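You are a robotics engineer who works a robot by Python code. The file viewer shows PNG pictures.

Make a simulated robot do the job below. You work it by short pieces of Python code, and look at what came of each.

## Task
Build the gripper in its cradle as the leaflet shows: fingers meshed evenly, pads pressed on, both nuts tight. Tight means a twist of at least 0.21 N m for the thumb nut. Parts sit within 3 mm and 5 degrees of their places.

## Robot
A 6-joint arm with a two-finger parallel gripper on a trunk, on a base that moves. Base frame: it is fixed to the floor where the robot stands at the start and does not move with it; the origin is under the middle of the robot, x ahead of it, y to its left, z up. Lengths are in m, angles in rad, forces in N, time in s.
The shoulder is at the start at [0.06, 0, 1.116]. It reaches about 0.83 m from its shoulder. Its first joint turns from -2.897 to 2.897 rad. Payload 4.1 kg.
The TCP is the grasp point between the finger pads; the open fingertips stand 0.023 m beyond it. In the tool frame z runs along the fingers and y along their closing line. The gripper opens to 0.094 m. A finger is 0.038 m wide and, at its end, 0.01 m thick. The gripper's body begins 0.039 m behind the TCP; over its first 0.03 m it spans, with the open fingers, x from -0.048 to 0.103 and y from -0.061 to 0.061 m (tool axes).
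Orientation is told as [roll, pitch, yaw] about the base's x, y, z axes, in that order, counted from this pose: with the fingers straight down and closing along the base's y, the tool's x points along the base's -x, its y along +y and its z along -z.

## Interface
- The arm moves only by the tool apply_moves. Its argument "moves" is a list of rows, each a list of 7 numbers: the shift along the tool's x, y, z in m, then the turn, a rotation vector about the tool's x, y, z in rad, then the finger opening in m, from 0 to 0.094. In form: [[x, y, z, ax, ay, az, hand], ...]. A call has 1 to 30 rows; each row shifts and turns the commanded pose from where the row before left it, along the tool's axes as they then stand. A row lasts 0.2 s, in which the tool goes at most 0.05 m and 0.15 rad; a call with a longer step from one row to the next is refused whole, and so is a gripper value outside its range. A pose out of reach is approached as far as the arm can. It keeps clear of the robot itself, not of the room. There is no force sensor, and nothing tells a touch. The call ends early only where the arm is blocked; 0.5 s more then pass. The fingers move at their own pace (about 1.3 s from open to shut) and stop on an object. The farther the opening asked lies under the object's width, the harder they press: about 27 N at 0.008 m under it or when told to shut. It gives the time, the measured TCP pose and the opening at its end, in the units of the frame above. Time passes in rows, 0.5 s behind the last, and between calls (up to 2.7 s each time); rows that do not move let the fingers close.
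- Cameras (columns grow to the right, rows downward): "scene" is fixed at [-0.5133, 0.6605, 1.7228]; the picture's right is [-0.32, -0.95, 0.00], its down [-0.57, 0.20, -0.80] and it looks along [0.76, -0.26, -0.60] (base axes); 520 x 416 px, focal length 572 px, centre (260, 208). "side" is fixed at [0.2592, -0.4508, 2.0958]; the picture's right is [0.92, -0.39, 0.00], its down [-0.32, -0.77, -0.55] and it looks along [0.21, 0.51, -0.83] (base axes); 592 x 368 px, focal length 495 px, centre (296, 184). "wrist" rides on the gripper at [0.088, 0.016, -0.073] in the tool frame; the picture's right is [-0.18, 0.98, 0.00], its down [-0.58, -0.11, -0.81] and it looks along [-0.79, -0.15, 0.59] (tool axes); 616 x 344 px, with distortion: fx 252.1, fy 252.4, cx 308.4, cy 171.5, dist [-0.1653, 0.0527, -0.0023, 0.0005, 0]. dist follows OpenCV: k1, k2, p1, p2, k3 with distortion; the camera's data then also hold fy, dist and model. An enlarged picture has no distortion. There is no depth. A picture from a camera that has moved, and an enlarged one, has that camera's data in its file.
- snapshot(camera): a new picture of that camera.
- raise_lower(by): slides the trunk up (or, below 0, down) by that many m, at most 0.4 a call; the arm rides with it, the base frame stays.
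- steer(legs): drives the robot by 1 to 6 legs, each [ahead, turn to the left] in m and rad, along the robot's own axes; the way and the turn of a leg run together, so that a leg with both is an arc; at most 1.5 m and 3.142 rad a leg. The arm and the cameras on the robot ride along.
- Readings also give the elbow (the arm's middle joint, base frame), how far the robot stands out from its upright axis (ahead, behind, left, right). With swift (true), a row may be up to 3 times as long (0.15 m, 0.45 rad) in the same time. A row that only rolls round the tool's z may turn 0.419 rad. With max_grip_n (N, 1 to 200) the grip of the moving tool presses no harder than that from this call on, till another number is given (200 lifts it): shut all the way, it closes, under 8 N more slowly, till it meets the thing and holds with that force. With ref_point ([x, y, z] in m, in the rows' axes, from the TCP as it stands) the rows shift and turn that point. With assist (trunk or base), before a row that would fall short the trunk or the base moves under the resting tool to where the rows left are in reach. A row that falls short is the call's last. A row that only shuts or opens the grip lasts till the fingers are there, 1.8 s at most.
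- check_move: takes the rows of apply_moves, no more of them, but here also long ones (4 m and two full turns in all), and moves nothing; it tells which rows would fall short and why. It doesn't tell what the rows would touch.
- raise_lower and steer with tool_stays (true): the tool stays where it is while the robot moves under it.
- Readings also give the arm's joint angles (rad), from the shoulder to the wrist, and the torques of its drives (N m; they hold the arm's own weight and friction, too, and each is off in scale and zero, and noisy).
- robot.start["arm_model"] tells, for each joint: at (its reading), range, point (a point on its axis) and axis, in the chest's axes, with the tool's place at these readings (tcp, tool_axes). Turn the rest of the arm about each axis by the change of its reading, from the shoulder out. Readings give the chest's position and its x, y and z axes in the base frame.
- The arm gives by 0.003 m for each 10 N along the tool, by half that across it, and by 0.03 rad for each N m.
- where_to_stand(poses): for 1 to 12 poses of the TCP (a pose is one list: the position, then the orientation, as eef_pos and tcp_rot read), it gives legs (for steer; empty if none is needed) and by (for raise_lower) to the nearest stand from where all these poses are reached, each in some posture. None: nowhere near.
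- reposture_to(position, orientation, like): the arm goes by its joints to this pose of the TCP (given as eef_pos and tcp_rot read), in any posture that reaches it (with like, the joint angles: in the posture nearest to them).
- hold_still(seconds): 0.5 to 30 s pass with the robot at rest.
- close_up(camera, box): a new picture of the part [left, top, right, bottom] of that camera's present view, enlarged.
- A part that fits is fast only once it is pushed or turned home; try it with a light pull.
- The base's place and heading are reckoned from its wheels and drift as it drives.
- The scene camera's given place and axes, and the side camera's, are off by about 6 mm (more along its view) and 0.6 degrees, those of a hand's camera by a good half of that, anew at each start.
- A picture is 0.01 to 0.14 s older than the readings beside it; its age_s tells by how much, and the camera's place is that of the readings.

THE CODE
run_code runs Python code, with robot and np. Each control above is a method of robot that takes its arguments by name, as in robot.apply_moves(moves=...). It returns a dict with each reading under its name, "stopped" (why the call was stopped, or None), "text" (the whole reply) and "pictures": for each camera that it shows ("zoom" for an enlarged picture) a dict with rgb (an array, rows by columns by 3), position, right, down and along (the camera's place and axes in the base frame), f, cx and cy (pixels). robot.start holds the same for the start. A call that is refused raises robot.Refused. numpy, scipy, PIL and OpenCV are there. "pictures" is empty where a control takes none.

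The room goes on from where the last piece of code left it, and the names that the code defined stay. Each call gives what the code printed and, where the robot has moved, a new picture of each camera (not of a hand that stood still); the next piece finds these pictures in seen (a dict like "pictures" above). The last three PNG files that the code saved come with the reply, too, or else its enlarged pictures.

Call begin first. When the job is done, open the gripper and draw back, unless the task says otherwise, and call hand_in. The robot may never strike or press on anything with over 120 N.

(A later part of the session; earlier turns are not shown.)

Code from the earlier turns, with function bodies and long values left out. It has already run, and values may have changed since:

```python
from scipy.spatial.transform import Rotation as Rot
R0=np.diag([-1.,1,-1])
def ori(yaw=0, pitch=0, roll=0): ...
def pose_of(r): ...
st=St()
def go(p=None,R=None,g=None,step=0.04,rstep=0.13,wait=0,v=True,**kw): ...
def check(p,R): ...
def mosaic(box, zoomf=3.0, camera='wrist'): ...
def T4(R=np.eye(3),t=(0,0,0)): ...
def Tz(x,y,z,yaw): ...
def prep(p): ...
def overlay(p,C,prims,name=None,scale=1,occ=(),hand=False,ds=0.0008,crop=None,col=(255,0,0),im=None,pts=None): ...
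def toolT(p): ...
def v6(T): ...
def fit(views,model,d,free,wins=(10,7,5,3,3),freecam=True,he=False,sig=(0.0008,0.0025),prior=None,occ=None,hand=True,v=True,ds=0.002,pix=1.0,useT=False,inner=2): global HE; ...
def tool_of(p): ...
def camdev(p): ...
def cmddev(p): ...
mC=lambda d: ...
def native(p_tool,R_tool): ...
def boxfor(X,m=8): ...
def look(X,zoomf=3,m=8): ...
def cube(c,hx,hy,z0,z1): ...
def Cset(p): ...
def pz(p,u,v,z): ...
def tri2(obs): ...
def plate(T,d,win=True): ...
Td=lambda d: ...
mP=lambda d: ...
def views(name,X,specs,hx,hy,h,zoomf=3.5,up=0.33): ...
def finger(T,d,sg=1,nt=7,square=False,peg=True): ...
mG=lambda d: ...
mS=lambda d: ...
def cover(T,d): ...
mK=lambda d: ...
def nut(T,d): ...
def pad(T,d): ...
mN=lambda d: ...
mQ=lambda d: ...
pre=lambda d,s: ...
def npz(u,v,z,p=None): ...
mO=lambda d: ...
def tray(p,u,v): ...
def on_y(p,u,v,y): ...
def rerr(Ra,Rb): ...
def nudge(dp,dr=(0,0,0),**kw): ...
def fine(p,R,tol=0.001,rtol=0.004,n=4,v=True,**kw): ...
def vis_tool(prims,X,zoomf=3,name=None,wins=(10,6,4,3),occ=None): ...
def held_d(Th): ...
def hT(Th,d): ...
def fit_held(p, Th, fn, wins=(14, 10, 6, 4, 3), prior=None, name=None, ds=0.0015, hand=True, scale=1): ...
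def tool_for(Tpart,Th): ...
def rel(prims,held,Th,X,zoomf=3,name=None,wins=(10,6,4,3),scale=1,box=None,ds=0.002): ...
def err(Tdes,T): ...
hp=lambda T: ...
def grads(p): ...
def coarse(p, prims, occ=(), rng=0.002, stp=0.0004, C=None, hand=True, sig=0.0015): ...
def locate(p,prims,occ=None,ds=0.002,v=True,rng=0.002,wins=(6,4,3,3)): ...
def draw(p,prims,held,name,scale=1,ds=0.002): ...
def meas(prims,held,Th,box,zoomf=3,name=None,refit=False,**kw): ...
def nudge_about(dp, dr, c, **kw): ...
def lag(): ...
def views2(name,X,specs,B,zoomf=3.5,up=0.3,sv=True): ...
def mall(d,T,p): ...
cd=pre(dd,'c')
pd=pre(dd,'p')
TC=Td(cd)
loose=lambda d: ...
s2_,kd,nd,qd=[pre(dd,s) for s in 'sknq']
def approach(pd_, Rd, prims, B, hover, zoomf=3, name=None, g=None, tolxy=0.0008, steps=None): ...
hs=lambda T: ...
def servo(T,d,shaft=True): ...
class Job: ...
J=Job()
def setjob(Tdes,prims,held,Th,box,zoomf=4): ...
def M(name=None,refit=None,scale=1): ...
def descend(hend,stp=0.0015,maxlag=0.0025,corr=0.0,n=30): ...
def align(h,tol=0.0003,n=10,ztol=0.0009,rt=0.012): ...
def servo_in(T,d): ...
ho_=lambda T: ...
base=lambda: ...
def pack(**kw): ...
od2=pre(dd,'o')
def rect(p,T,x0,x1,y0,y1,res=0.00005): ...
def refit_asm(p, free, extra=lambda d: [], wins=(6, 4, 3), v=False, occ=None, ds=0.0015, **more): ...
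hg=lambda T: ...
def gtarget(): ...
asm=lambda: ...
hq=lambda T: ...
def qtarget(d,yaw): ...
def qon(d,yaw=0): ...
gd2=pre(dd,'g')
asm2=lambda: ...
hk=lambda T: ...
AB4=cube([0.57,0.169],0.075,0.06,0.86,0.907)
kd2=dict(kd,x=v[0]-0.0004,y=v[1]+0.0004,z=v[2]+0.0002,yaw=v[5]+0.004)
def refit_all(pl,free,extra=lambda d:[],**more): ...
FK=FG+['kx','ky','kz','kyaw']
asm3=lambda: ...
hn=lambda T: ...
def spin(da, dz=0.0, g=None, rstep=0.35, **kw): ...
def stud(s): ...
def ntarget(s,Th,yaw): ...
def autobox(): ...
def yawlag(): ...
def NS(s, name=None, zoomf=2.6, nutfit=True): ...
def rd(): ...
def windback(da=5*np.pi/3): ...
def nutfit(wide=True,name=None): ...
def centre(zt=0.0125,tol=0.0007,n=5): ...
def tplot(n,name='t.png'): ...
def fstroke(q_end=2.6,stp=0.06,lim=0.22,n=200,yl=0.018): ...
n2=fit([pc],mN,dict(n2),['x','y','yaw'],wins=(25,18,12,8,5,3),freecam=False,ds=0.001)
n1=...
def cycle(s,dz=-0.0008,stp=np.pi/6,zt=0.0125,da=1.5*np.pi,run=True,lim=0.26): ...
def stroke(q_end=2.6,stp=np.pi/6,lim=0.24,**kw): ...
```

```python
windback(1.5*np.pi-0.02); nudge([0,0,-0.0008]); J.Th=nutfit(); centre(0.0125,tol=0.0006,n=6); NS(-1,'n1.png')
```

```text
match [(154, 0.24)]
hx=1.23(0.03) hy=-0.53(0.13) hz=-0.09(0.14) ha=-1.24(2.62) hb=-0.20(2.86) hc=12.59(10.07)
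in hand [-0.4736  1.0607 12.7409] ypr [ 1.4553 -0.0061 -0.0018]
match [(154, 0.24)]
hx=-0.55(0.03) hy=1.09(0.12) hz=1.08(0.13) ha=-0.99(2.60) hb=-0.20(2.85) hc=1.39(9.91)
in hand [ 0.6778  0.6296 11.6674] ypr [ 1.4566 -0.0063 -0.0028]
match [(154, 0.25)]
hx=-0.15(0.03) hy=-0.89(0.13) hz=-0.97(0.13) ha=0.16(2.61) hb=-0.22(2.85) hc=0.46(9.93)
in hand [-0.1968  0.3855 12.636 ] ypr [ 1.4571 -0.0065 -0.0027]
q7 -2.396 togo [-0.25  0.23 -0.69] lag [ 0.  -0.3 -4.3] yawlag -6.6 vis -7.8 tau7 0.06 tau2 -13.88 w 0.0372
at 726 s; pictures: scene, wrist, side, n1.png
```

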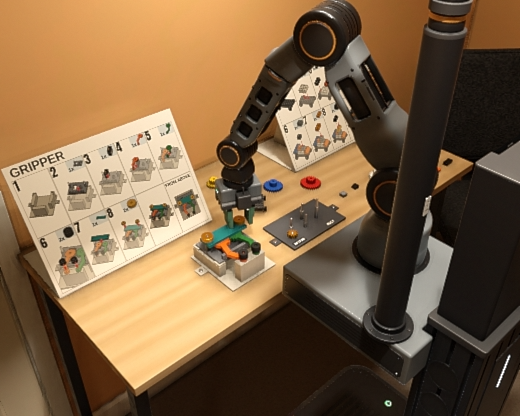

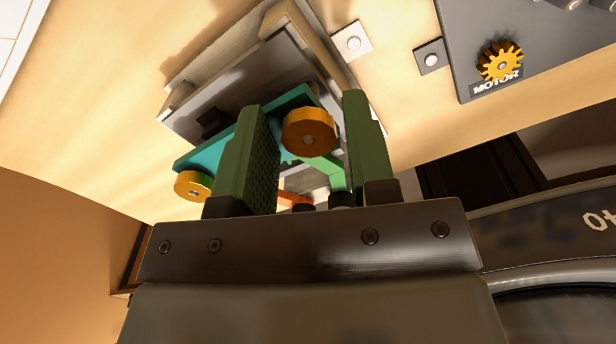

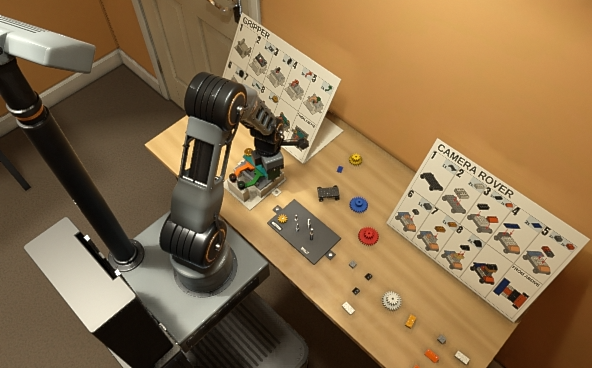

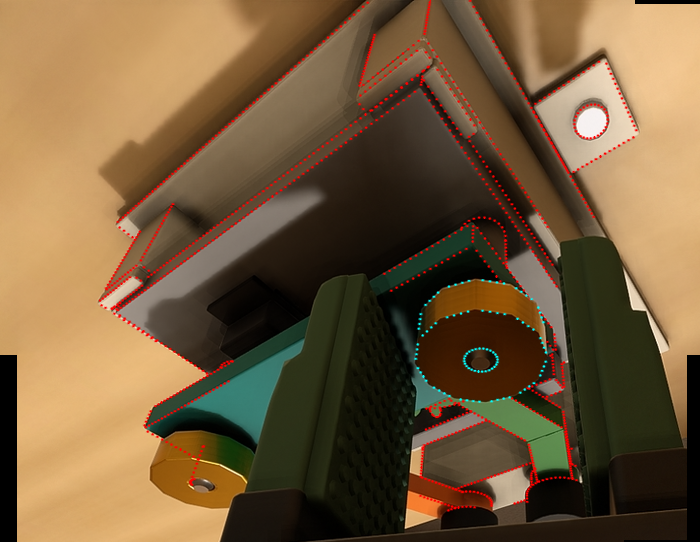

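```python
go(g=0.016,v=False); go(g=0.016,v=False,wait=2); print(rd())
nudge([0,0,-0.0008])
J.Th=nutfit(); NS(-1)
n0=len(st.log)
ok=fstroke(lim=0.47,stp=0.06,q_end=2.4,yl=0.02)
tplot(len(st.log)-n0)
J.Th=nutfit(name='h.png'); NS(-1,'n1.png')
```

```text
(0.07, np.float64(-6.6), 0.0251)
match [(134, 0.27)]
hx=-0.50(0.04) hy=0.14(0.16) hz=-0.04(0.17) ha=-0.46(2.77) hb=0.11(3.09) hc=7.05(11.80)
in hand [-0.0019 -0.0963 12.6801] ypr [ 1.4642 -0.0064 -0.0032]
q7 -2.396 togo [-0.4  -0.23 -0.58] lag [-0.2 -0.2 -3.6] yawlag -6.6 vis -8.2 tau7 0.08 tau2 -11.56 w 0.0251
TORQUE [(-0.176, 0.37, -0.8, 0.0251), (-0.12, 0.32, 4.2, 0.0251), (-0.058, 0.39, -3.8, 0.0251), (-0.002, 0.4, 1.2, 0.0251), (0.065, 0.37, -2.8, 0.0251), (0.106, 0.36, 1.3, 0.0251), (0.169, 0.39, 1.3, 0.0251), (0.23, 0.38, 1.3, 0.0251), (0.298, 0.36, -1.7, 0.0251), (0.354, 0.33, 2.3, 0.0251), (0.419, 0.4, -1.7, 0.0251), (0.471, 0.45, 2.3, 0.0251), (0.532, 0.47, 2.3, 0.0251), (0.59, 0.47, 2.3, 0.0251), (0.649, 0.45, 3.3, 0.0252), (0.7, 0.49, 4.3, 0.0252)]
match [(138, 0.52)]
hx=-0.05(0.04) hy=-0.20(0.17) hz=-0.24(0.18) ha=0.70(3.07) hb=0.47(3.23) hc=13.24(13.18)
in hand [-0.1924 -0.1675 12.9219] ypr [ 1.4774 -0.0059 -0.0026]
q7 0.700 togo [ 0.06  0.11 -0.19] lag [-0.6 -0.2 -3.8] yawlag 4.3 vis 7.5 tau7 0.49 tau2 -12.31 w 0.0252
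at 756 s; pictures: scene, wrist, side, t.png, h.png, n1.png
```

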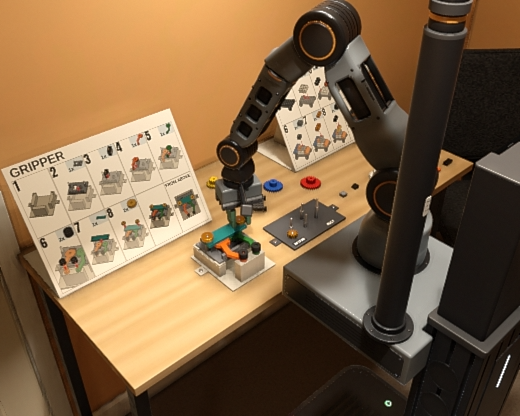

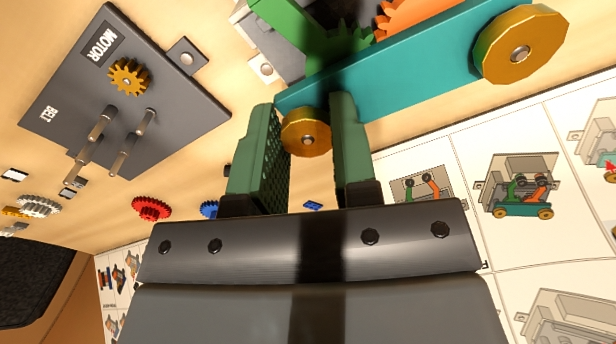

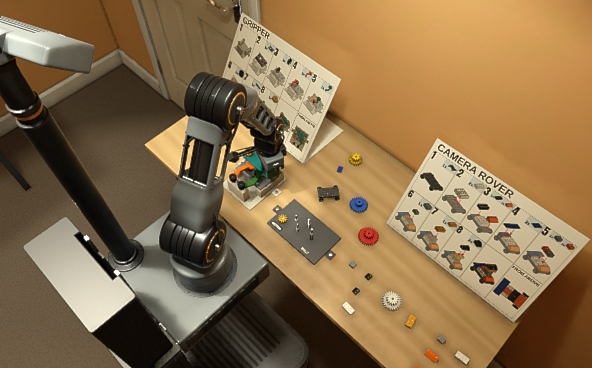

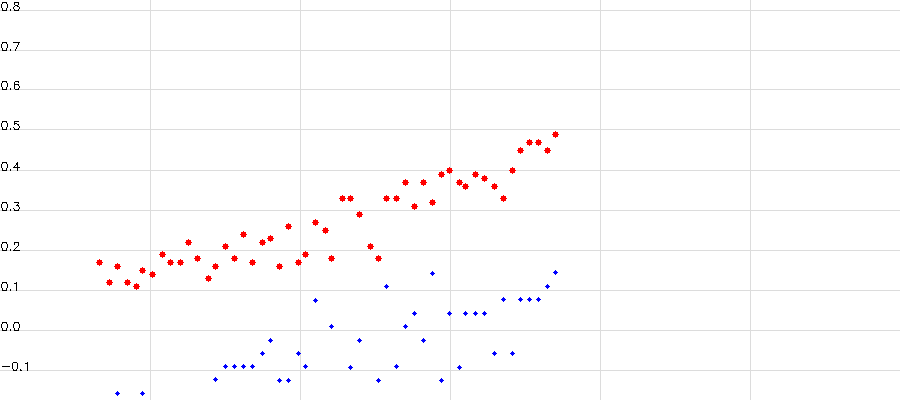

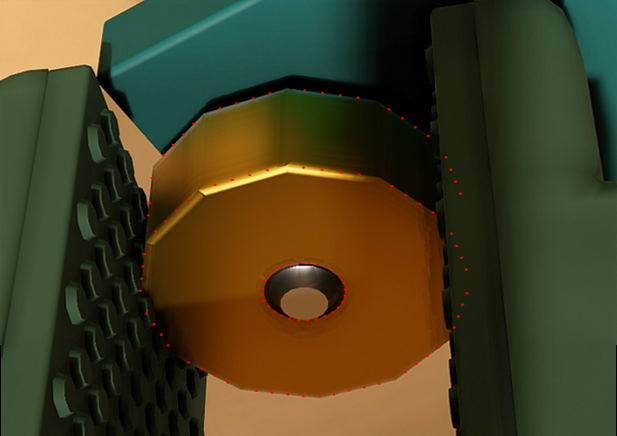

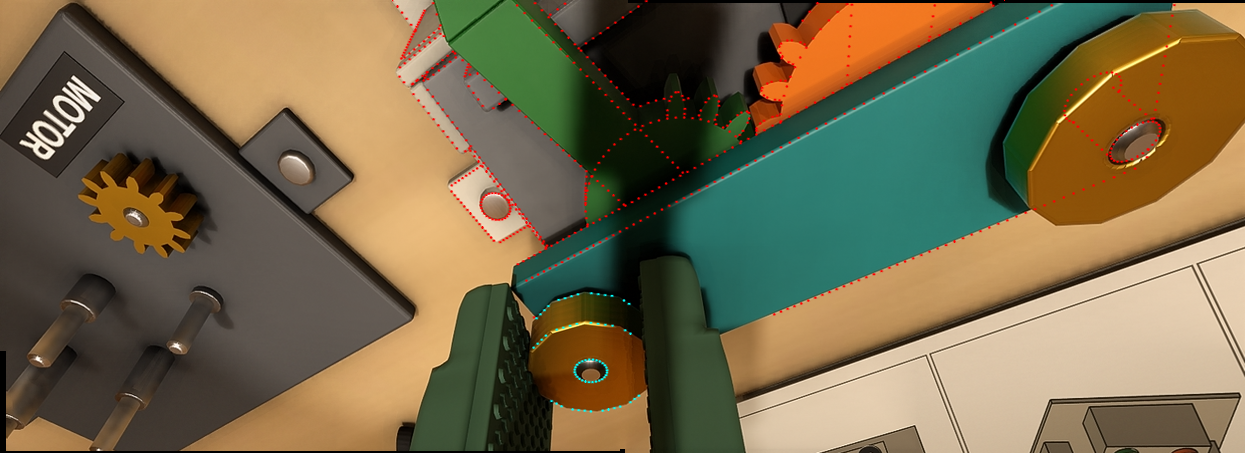

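```python
T2=J.T.copy()
go(g=0.040,v=False); go(g=0.040,v=False,wait=1); print(rd())
nudge([0,0,0.06],step=0.015)
go(g=0.09,v=False)
n2.update(x=stud(-1)[0,3],y=stud(-1)[1,3],z=stud(-1)[2,3],yaw=Rot.from_matrix(T2[:3,:3]).as_euler('xyz')[2])
vs=views2('f',[0.57,0.17,0.885],[(-1.4,0.1,0.19),(0,0.3,0.21),(1.4,0.1,0.19)],AB4)
def final_fit(vs):
    global n1,n2
    for it in range(2):
        dd,mm=refit_all(vs,FK+['nx','ny','nz','nyaw','mx','my','mz','myaw'],extra=lambda d:mN(pre(d,'n'))+mN(pre(d,'m')),n=n1,m=n2)
        n1=pre(dd,'n'); n2=pre(dd,'m')
    for n in (n1,n2): print('nut',np.round(v6(np.linalg.inv(Td(pd))@Td(n))*1e3,2))
    for i,q in enumerate(vs): overlay(q,q['C'],mm(dd),'o%d.png'%i,ds=0.0015)
    return dd,mm
dd,mm=final_fit(vs)
```

```text
(0.06, np.float64(-12.8), 0.0403)
f 0 [0.5721 0.1868 0.9676] (629, 1056, 3)
f 1 [0.5639 0.1772 0.9879] (710, 790, 3)
f 2 [0.5624 0.1549 0.9676] (694, 1035, 3)
plate in cradle [-0.03 -0.19 -7.93] orange on plate [-5.24 20.38 20.46 29.93]
green [ -5.46 -20.18  20.56   0.     0.   -11.31] cover [ 6.71 -0.02 29.09  0.    0.   -2.41]
plate in cradle [-0.03 -0.19 -7.89] orange on plate [-5.25 20.38 20.46 29.96]
green [ -5.46 -20.18  20.56   0.     0.   -11.36] cover [ 6.71 -0.03 29.09  0.    0.   -2.44]
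nut [   7.56   47.08   41.94    0.      0.   2913.79]
nut [   7.51  -46.89   42.13    0.      0.   1123.38]
at 767 s; pictures: scene, wrist, side, o0.png, o1.png, o2.png
```

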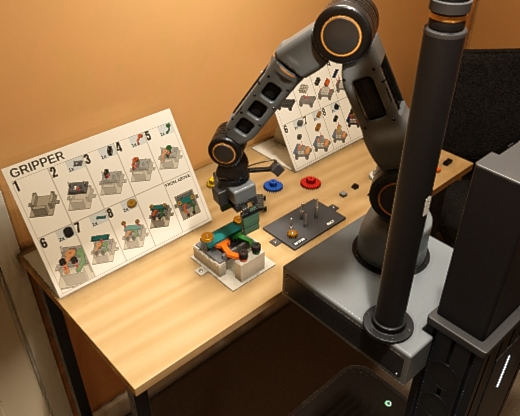

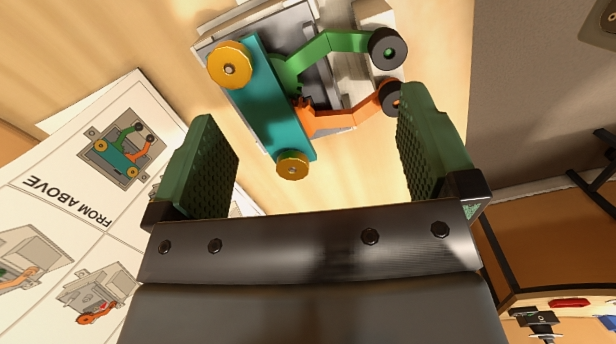

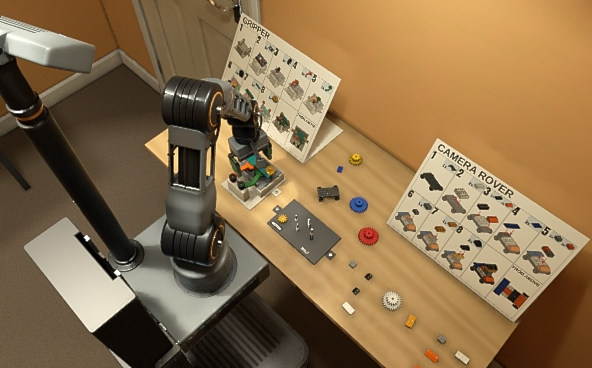

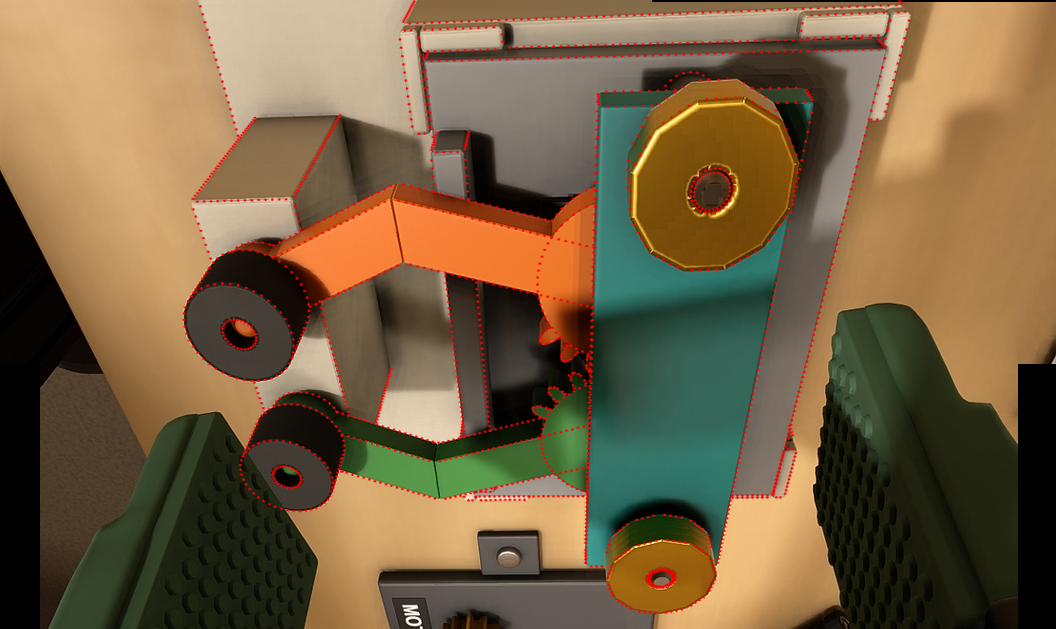

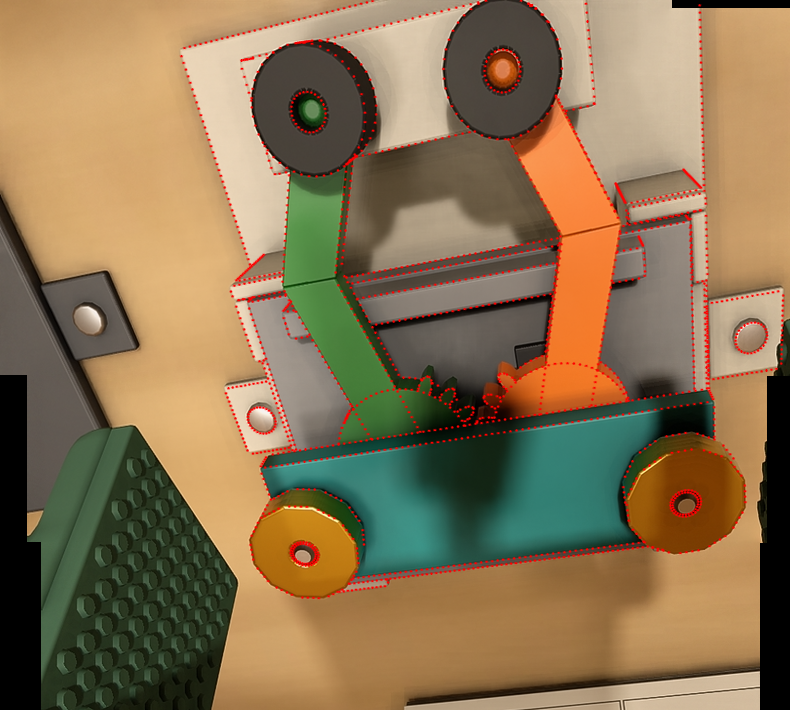

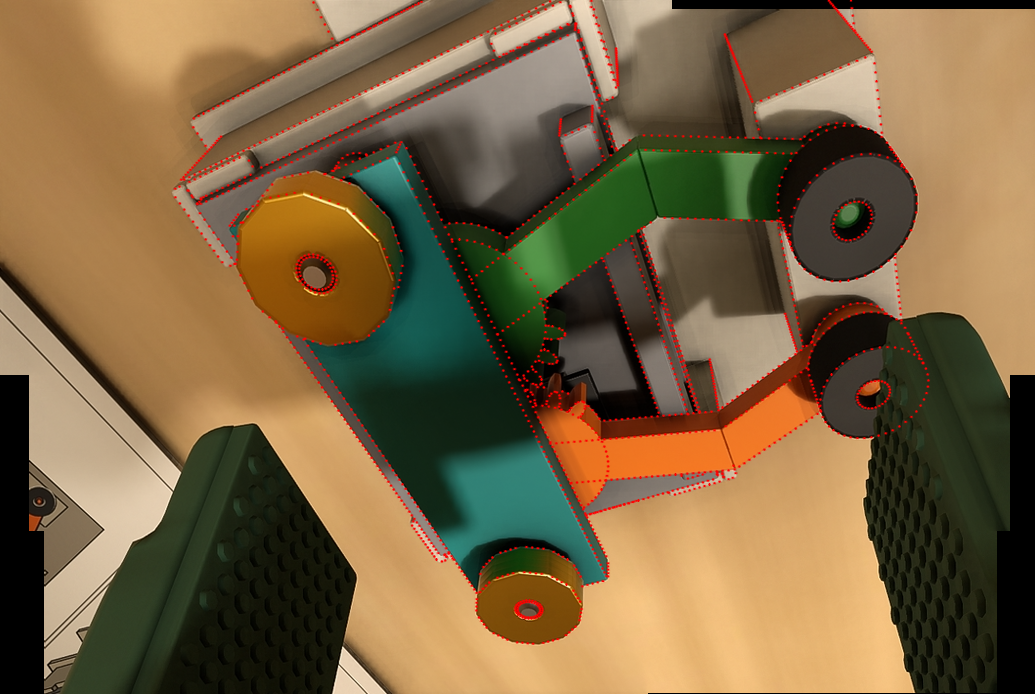

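```python
yw=n1['yaw']-1.975+np.pi/2
Tg=Tz(n1['x'],n1['y'],n1['z']+0.0125,yw)@T4(R0)
go([0.59,0.20,0.975],ori(yw),g=0.040,v=False)
fine(Tg[:3,3]+[0,0,0.028],Tg[:3,:3],step=0.01)
setjob(Tg,asm3()+mN(n1)+mN(n2),lambda T:[],np.eye(4),[200,20,400,200],3.4); M()
print(align(0.015,tol=0.001,ztol=0.002,n=5))
print(descend(0.001,stp=0.005,maxlag=0.003,corr=0.5))
J.Th=np.linalg.inv(J.Tt)@Td(n1); J.Th=nutfit(); print(centre(0.0125,tol=0.0006,n=6)); NS(1,'n1.png')
```

```text
fine 3 left [ 0.47 -0.08  0.51] [-1.4 -0.2  3.2] cmd-off [-1.1  0.9  3.3]
togo [ -0.14  -0.3  -26.67] mrad [-2. -1.  4.] lag [ 1.2 -0.6 -4.6] inl 252/316 dev [ 0.36  0.01 -0.51] tau -13.87 -4.97 w 0.0402
togo [  0.49  -0.19 -14.8 ] mrad [-2. -1.  3.] lag [ 0.7 -0.4 -4.8] inl 245/314 dev [-0.03 -0.58 -1.15] tau -15.18 -4.93 w 0.0402
True
togo [-0.21  0.71 -9.31] mrad [-1. -2.  4.] lag [ 1.2 -1.2 -5.3] inl 250/325 dev [ 0.28  0.96 -0.36] tau -15.26 -4.96 w 0.0402
togo [-0.03  0.58 -4.43] mrad [-2. -0.  3.] lag [ 1.1 -1.4 -5.2] inl 253/328 dev [ 0.89 -0.53 -0.34] tau -14.21 -5.35 w 0.0402
togo [ 0.07 -0.17 -1.55] mrad [-1. -1.  3.] lag [ 1.  -1.  -4.3] inl 258/329 dev [ 0.06 -0.5  -0.67] tau -14.47 -4.94 w 0.0402
togo [ 0.05 -0.01 -0.48] mrad [-2. -2.  4.] lag [ 1.  -1.  -4.5] inl 257/329 dev [-0.08 -0.76 -1.69] tau -14.47 -4.8 w 0.0402
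True
match [(154, 0.24)]
hx=-0.02(0.10) hy=0.08(0.07) hz=0.22(0.13) ha=0.34(2.78) hb=0.74(2.65) hc=0.46(9.96)
in hand [ 0.1254  0.0475 12.7535] ypr [0.4085 0.0027 0.0018]
True
q7 -1.936 togo [-0.07  0.1  -0.18] lag [ 1.  -1.1 -4.3] yawlag -12.5 vis -12.2 tau7 0.09 tau2 -14.47 w 0.0402
at 776 s; pictures: scene, wrist, side, n1.png
```

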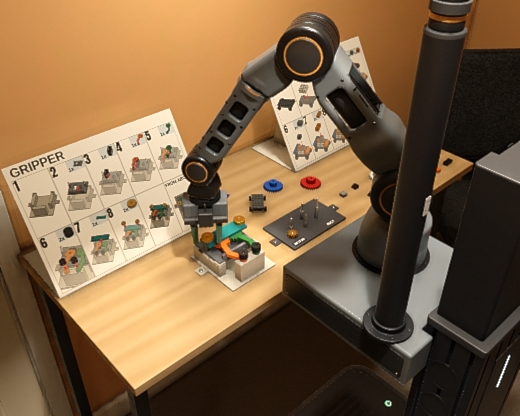

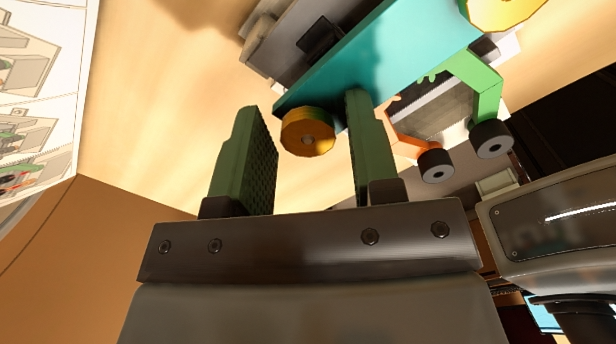

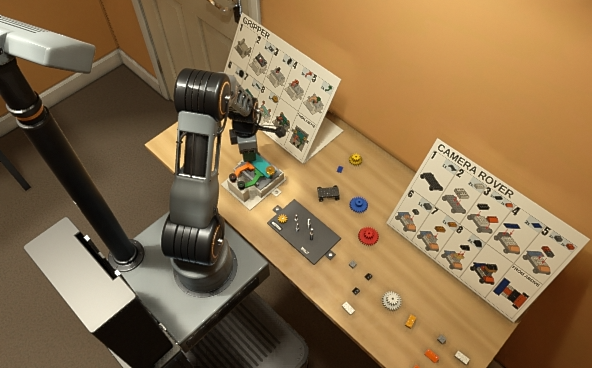

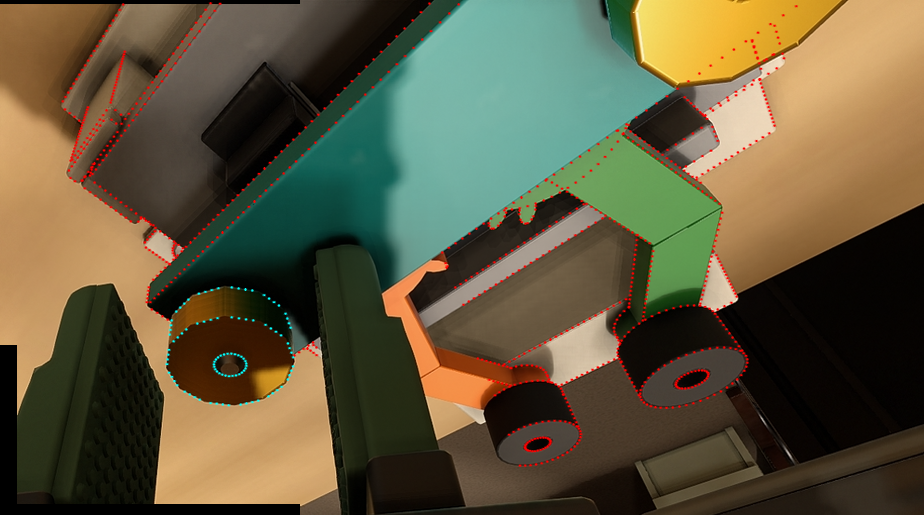

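```python
go(g=0.016,v=False); go(g=0.016,v=False,wait=2); print(rd())
nudge([0,0,-0.0005])
J.Th=nutfit(); NS(1)
for k in range(8):
    spin(-0.02); print(st.r['joint angles'][6],[float(x) for x in rd()])
    if st.r['joint torques'][6]>0.52: break
J.Th=nutfit(name='h.png'); NS(1)
```

```text
(0.05, np.float64(-10.5), 0.0252)
match [(135, 0.24)]
hx=-0.07(0.13) hy=-0.12(0.11) hz=0.10(0.17) ha=0.12(3.08) hb=-0.28(2.82) hc=-0.44(12.22)
in hand [ 0.1423 -0.0951 12.6562] ypr [0.408  0.0025 0.0019]
q7 -1.936 togo [-0.15  0.1  -0.24] lag [ 1.  -1.3 -3.8] yawlag -10.5 vis -12.6 tau7 0.11 tau2 -15.17 w 0.0252
-1.927 [0.37, 2.5, 0.0252]
-1.902 [0.42, 0.5, 0.0252]
-1.888 [0.48, 8.5, 0.0252]
-1.868 [0.5, 7.5, 0.0255]
-1.843 [0.52, 3.5, 0.0255]
-1.829 [0.55, 7.5, 0.0255]
match [(136, 0.28)]
hx=-0.34(0.13) hy=0.15(0.10) hz=0.06(0.17) ha=-0.57(3.09) hb=-1.23(2.86) hc=28.97(11.86)
in hand [ 0.5176 -0.0933 12.59  ] ypr [0.437  0.0012 0.0014]
q7 -1.829 togo [-0.16  0.17 -0.24] lag [ 0.7 -1.1 -3.9] yawlag 7.5 vis 7.8 tau7 0.55 tau2 -13.95 w 0.0255
at 780 s; pictures: scene, wrist, side, h.png
```

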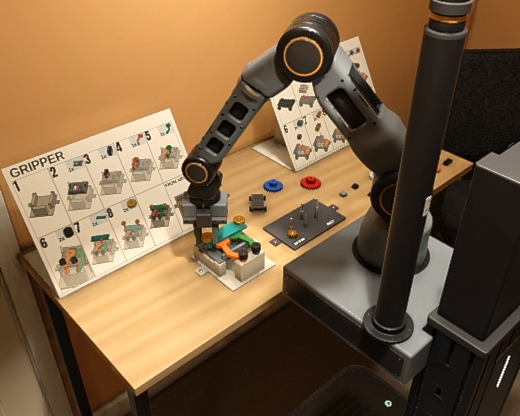

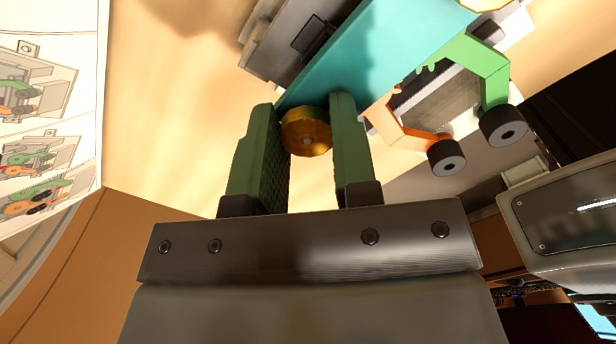

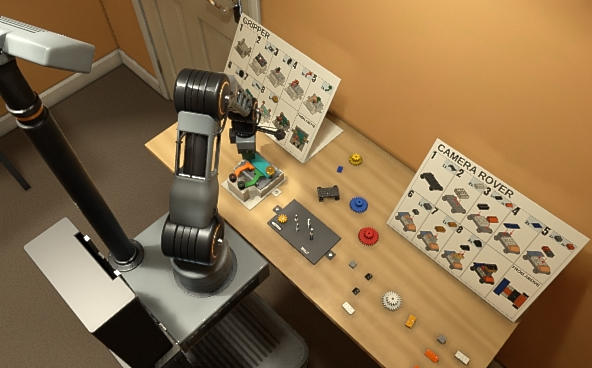

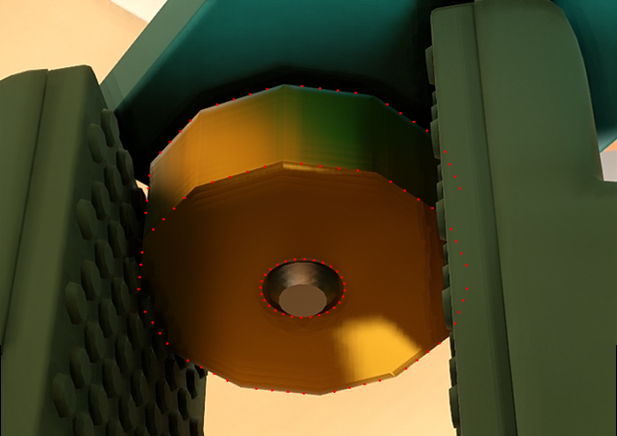

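```python
go(g=0.040,v=False); go(g=0.040,v=False,wait=1); print(rd())
n1['yaw']=Rot.from_matrix(J.T[:3,:3]).as_euler('xyz')[2]
nudge([0,0,0.06],step=0.015)
go(g=0.09,v=False)
vs=views2('f',[0.57,0.17,0.885],[(1.4,0.1,0.19),(0,0.3,0.21),(-1.4,0.1,0.19)],AB4)
dd,mm=final_fit(vs)
for nm,d in (('orange',od2),('green',gd2)):
    T=Td(d)@Tz(-d['L'],0,0.0142,0)
    print(nm,'pad on plate',np.round((np.linalg.inv(Td(pd))@T)[:3,3]*1e3,2),'in cradle',np.round((np.linalg.inv(TC)@T)[:3,3]*1e3,2),d['L'])
```

```text
(0.06, np.float64(-14.5), 0.04)
f 0 [0.5624 0.1549 0.9676] (694, 1035, 3)
f 1 [0.5639 0.1772 0.9879] (710, 790, 3)
f 2 [0.5721 0.1868 0.9676] (629, 1056, 3)
plate in cradle [ 0.03 -0.04 -9.65] orange on plate [-5.36 20.39 20.49 32.5 ]
green [ -5.47 -20.03  20.57   0.     0.    -6.98] cover [ 6.71 -0.04 29.12  0.    0.   -2.61]
plate in cradle [ 0.03 -0.04 -9.67] orange on plate [-5.36 20.39 20.49 32.51]
green [ -5.47 -20.02  20.58   0.     0.    -6.97] cover [ 6.71 -0.04 29.12  0.    0.   -2.6 ]
nut [   7.54   47.07   41.98    0.      0.   2835.95]
nut [   7.51  -46.87   42.13    0.      0.   1126.47]
orange pad on plate [-83.32  17.86  34.69] in cradle [-83.11  18.63  77.5 ] 0.078
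green pad on plate [-83.47 -19.48  34.78] in cradle [-83.63 -18.71  77.58] 0.078
at 791 s; pictures: scene, wrist, side, o0.png, o1.png, o2.png
```

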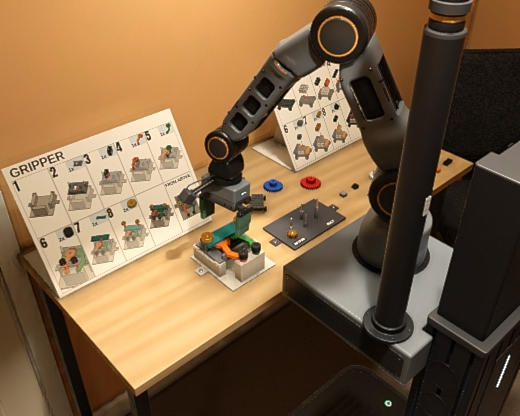

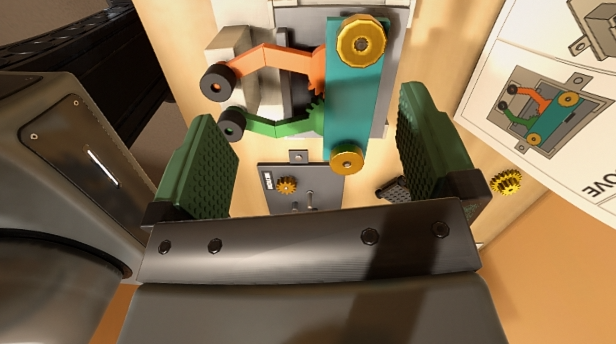

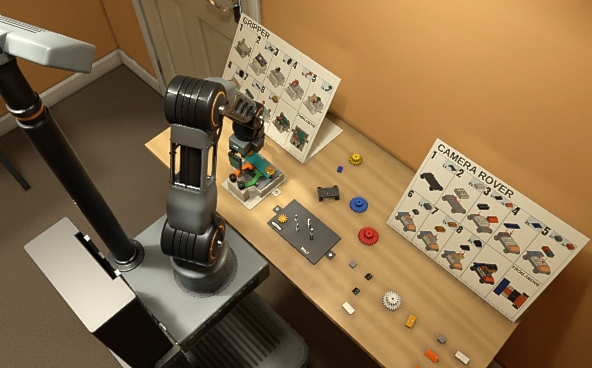

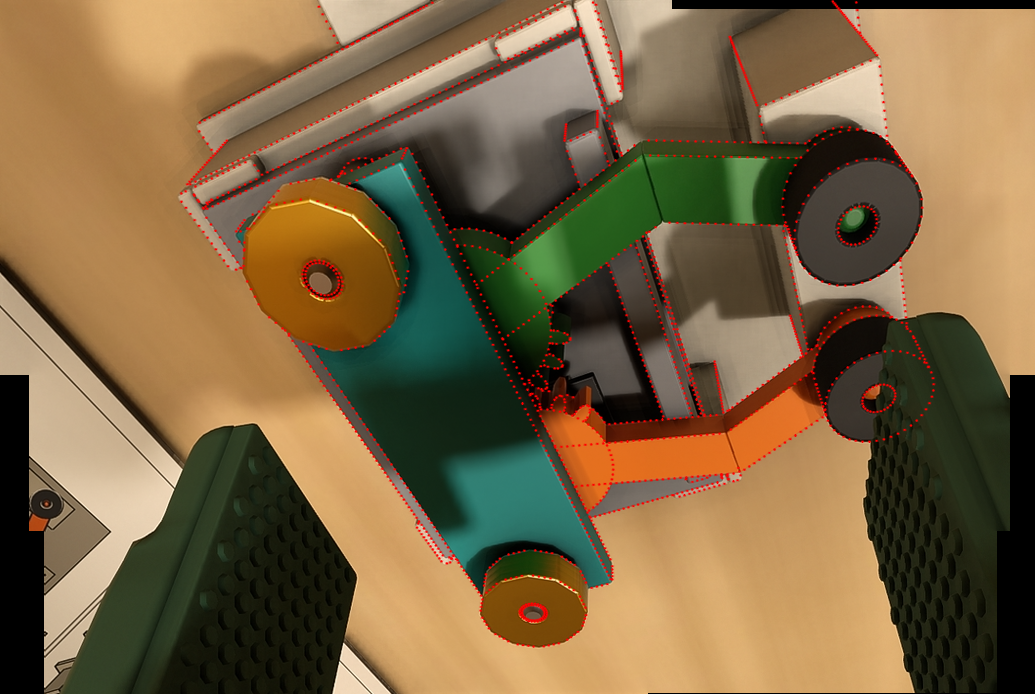

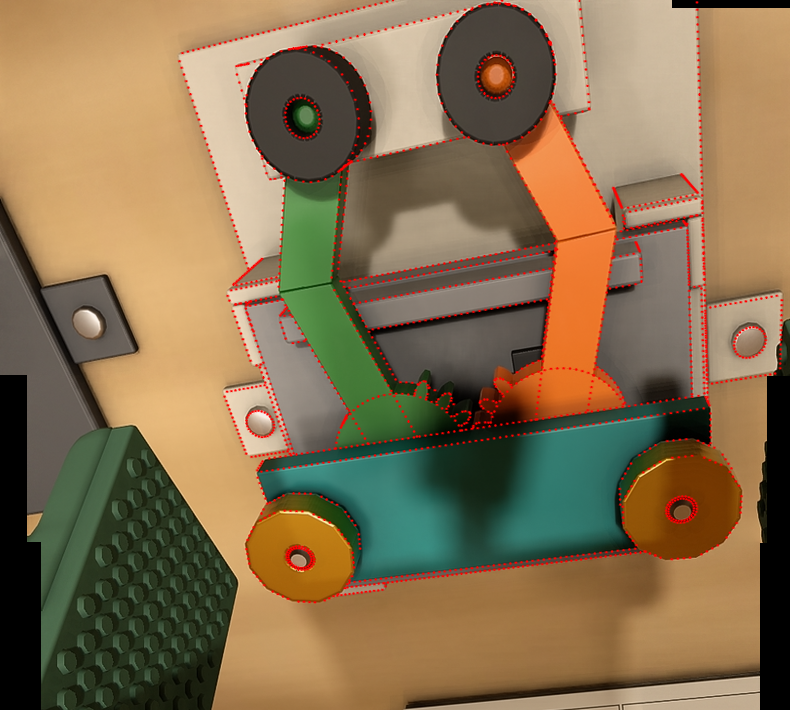

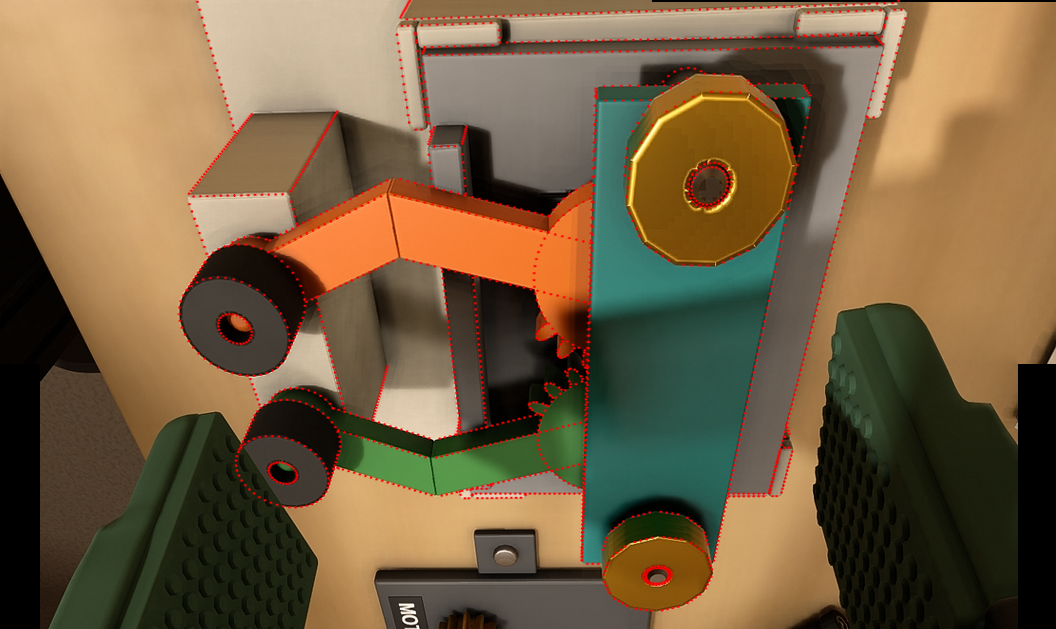

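```python
print(qd)
Tp=Td(od2)@Tz(-od2['L'],0,0.0142,0); print(Tp[:3,3])
Tg=Tz(Tp[0,3],Tp[1,3],Tp[2,3]+0.016,-np.pi/2)@T4(R0)
print(check(Tg[:3,3],Tg[:3,:3]))
go([Tg[0,3],Tg[1,3],0.965],Tg[:3,:3],g=0.036,v=False)
fine(Tg[:3,3]+[0,0,0.022],Tg[:3,:3],step=0.01)
setjob(Tg,asm3()+mN(n1)+mN(n2),lambda T:[],np.eye(4),[230,20,470,200],3); M('a.png')
```

```text
{'x': np.float64(0.5219967984683133), 'y': np.float64(0.34052646234745526), 'z': np.float64(0.8338909874915696), 'yaw': 0, 'R': np.float64(0.010845108851772877), 't': np.float64(0.014265145771105235), 'hr': np.float64(0.003285332771977435)}
[0.5104 0.1881 0.8982]
every row is in reach
fine 3 left [-1.86 -0.22 -0.44] [1.  2.  2.2] cmd-off [0.4 1.3 5.8]
togo [ -1.31  -1.15 -22.65] mrad [2. 1. 2.] lag [ 0.9 -0.2 -5.2] inl 738/873 dev [-0.49  0.8   0.24] tau -10.85 -4.24 w 0.0362
at 796 s; pictures: scene, wrist, side, a.png
```

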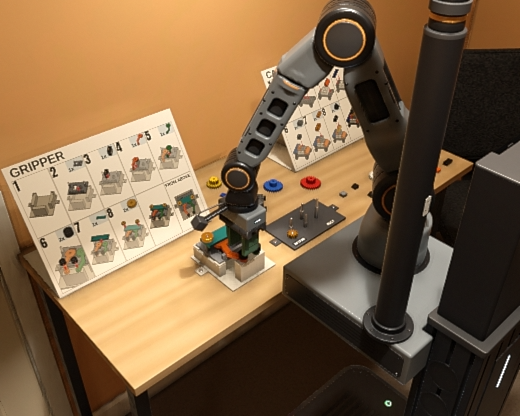

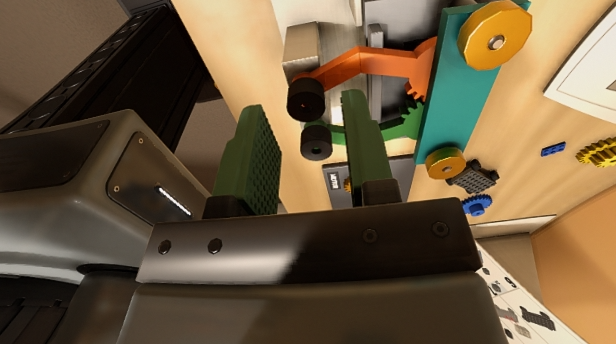

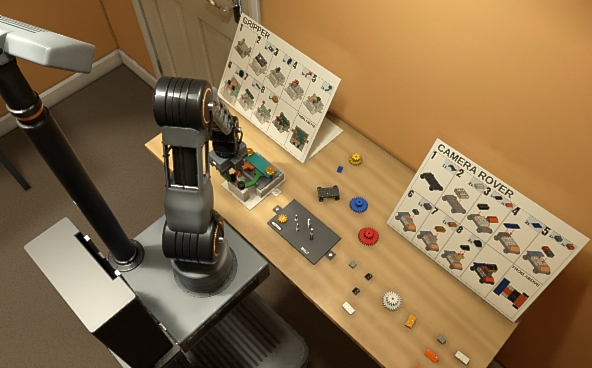

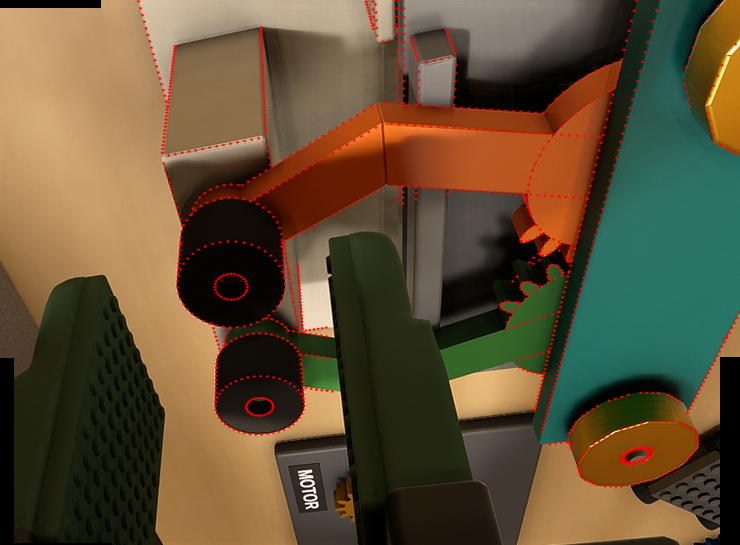

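```python
print(align(0.012,tol=0.001,ztol=0.002,n=4))
print(descend(0.001,stp=0.005,maxlag=0.003,corr=0.5))
for k in range(6):
    if abs(J.e[0])<0.0004: break
    nudge([J.e[0]*0.8,0,0]); M()
def oyaw(name=None):
    p=mosaic(J.box,J.zoomf); 
    dd,mm=refit_all([p],['px','py','pyaw','oyaw','gyaw'],extra=lambda d:mN(n1)+mN(n2))
    if name: overlay(p,p['C'],mm(dd),name,ds=0.0015)
oyaw()
go(g=0.0195,v=False); go(g=0.0195,v=False,wait=2); print(rd())
oyaw('a.png')
```

```text
togo [ -0.58  -0.7  -12.83] mrad [ 3. -1.  3.] lag [ 1.5  0.5 -4.3] inl 696/844 dev [-0.5   0.65 -0.11] tau -11.44 -3.9 w 0.0362
True
togo [-0.2  -1.22 -8.72] mrad [2. 0. 3.] lag [ 1.4  1.4 -3.4] inl 699/846 dev [ 0.14  0.47 -0.68] tau -11.38 -3.99 w 0.0362
togo [ 0.41  0.96 -3.21] mrad [ 3. -1.  3.] lag [ 0.9 -0.2 -4. ] inl 628/786 dev [0.42 0.44 0.23] tau -12.02 -3.72 w 0.0362
togo [ 0.63 -0.52 -0.8 ] mrad [ 2. -0.  4.] lag [ 0.5  0.8 -3.9] inl 638/787 dev [-1.04  1.21 -0.07] tau -11.34 -4.01 w 0.0362
True
togo [-0.32 -0.3  -0.63] mrad [ 2. -0.  3.] lag [ 0.9  0.6 -4. ] inl 630/782 dev [ 0.03  0.16 -0.4 ] tau -11.22 -3.7 w 0.0362
plate in cradle [ 0.    0.47 -7.92] orange on plate [-5.29 19.9  20.49 30.84]
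green [ -5.48 -20.52  20.58   0.     0.   -10.01] cover [ 6.75 -0.55 29.12  0.    0.   -4.35]
(0.12, np.float64(-13.8), 0.0205)
plate in cradle [-0.09  0.46 -7.93] orange on plate [-5.19 19.91 20.49 31.87]
green [ -5.38 -20.51  20.58   0.     0.   -13.43] cover [ 6.84 -0.54 29.12  0.    0.   -4.34]
at 800 s; pictures: scene, wrist, side, a.png
```

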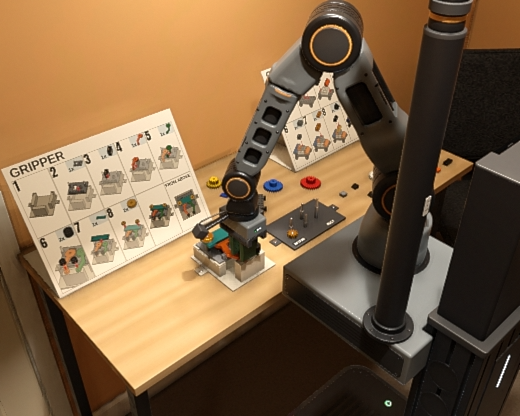

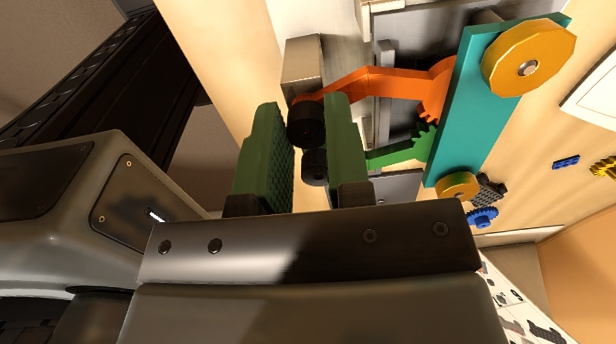

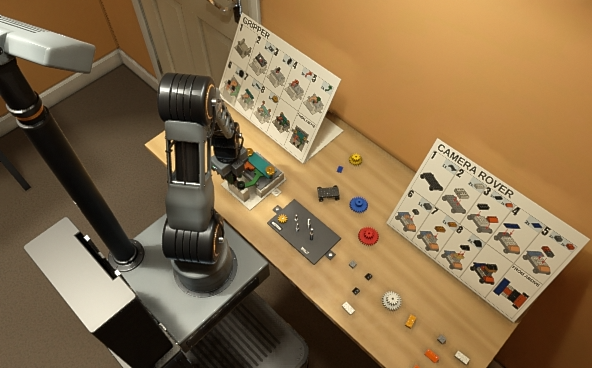

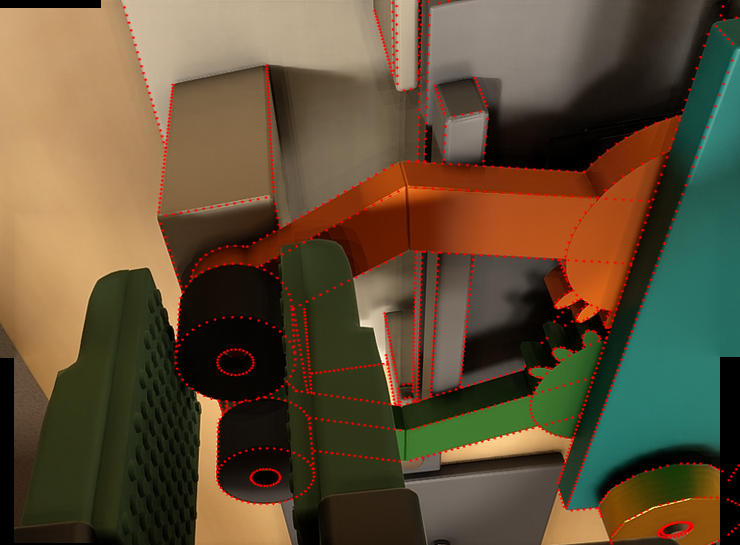

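```python
def oang(): return v6(np.linalg.inv(Td(pd))@Td(od2))[5]
for k in range(4):
    nudge([0,0.0007,0]); oyaw(); print('lag',np.round((pose_of(st.r)[0]-st.p)*1e3,1),rd())
    if oang()<0.013: break
oyaw('a.png')
```

```text
plate in cradle [-0.09  0.45 -7.85] orange on plate [-5.2  19.92 20.49 32.09]
green [ -5.39 -20.5   20.58   0.     0.   -13.47] cover [ 6.84 -0.53 29.12  0.    0.   -4.42]
lag [ 0.8 -0.5 -2.8] (0.02, np.float64(-13.8), 0.0205)
plate in cradle [-0.12  0.32 -7.82] orange on plate [-5.17 20.05 20.49 28.13]
green [ -5.36 -20.37  20.58   0.     0.   -15.44] cover [ 6.86 -0.41 29.12  0.    0.   -4.45]
lag [ 1.6 -1.2 -3.6] (0.09, np.float64(-13.8), 0.0205)
plate in cradle [-0.1   0.03 -8.64] orange on plate [-5.2  20.33 20.49 12.84]
green [ -5.36 -20.08  20.58   0.     0.   -13.7 ] cover [ 6.85 -0.11 29.12  0.    0.   -3.63]
lag [ 0.8 -0.1 -3.3] (0.04, np.float64(-16.8), 0.021)
plate in cradle [-0.11 -0.   -8.9 ] orange on plate [-5.2  20.36 20.49 12.89]
green [ -5.35 -20.05  20.58   0.     0.   -12.9 ] cover [ 6.85 -0.08 29.12  0.    0.   -3.37]
at 801 s; pictures: scene, wrist, side, a.png
```

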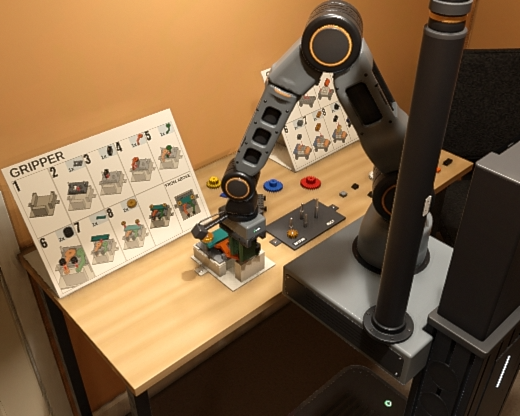

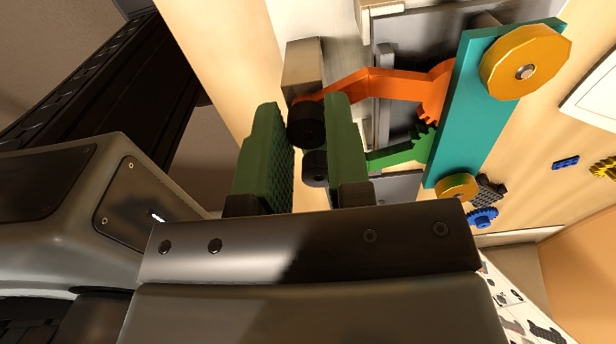

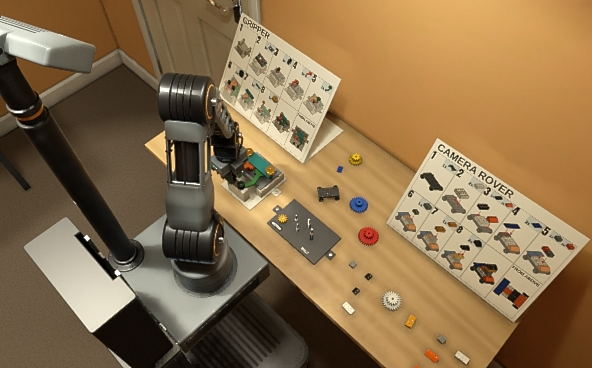

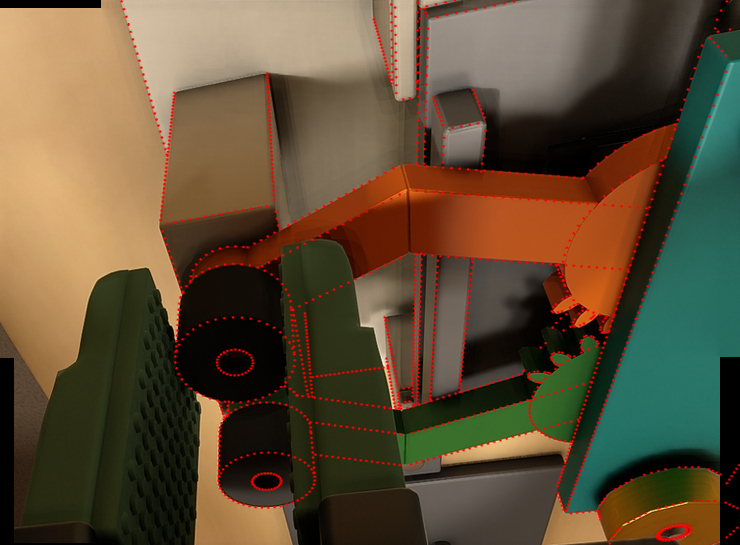

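```python
go(g=0.038,v=False); go(g=0.038,v=False,wait=1); print(rd())
nudge([0,0,0.055],step=0.012)
go(g=0.09,v=False)
vs=views2('f',[0.57,0.17,0.885],[(-1.4,0.1,0.19),(0,0.3,0.21),(1.4,0.1,0.19)],AB4)
dd,mm=final_fit(vs)
# pads and plate height, free
qa=dict(qd); qb=dict(qd)
for q,d in ((qa,od2),(qb,gd2)):
    T=Td(d)@Tz(-d['L'],0,0.0142,0); q.update(x=T[0,3],y=T[1,3],z=T[2,3])
m2=lambda d: mC(cd)+plate(Td(pre(d,'p')),pre(d,'p'),win=False)+mO(od2)+mG(gd2)+mK(kd2)+mN(n1)+mN(n2)+mQ(pre(d,'a'))+mQ(pre(d,'b'))
d3=fit(vs,m2,pack(a=qa,b=qb,p=pd),['ax','ay','az','bx','by','bz','pz'],wins=(6,4,3),ds=0.001)
for k,d in (('a',od2),('b',gd2)):
    print(k,'pad on finger',np.round((np.linalg.inv(Td(d))@Td(pre(d3,k)))[:3,3]*1e3,2),'on plate',np.round((np.linalg.inv(Td(pd))@Td(pre(d3,k)))[:3,3]*1e3,2))
print('plate z',d3['pz'],pd['z'])
```

```text
(0.06, np.float64(-9.8), 0.0376)
f 0 [0.5721 0.1868 0.9676] (629, 1056, 3)
f 1 [0.5639 0.1772 0.9879] (710, 790, 3)
f 2 [0.5624 0.1549 0.9676] (694, 1035, 3)
plate in cradle [ 0.02 -0.03 -9.47] orange on plate [-5.07 20.39 20.46 12.38]
green [ -5.39 -20.08  20.55   0.     0.   -12.41] cover [ 6.74 -0.01 29.08  0.    0.   -2.77]
plate in cradle [ 0.02 -0.03 -9.47] orange on plate [-5.07 20.39 20.46 12.39]
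green [ -5.39 -20.08  20.55   0.     0.   -12.39] cover [ 6.74 -0.01 29.08  0.    0.   -2.74]
nut [   7.55   47.08   41.95    0.      0.   2833.78]
nut [   7.52  -46.91   42.09    0.      0.   1126.13]
match [(2591, 0.49), (2867, 0.27), (2810, 0.31)]
ax=510.67(0.04) ay=189.62(0.04) az=898.25(0.10) bx=509.97(0.03) by=151.06(0.04) bz=898.31(0.09) pz=863.47(0.05)
a pad on finger [-77.98  -0.02  14.32] on plate [-83.05  19.4   34.78]
b pad on finger [-77.99  -0.04  14.29] on plate [-83.37 -19.16  34.84]
plate z 0.8634679912746719 0.8634697085538237
at 811 s; pictures: scene, wrist, side, o0.png, o1.png, o2.png
```

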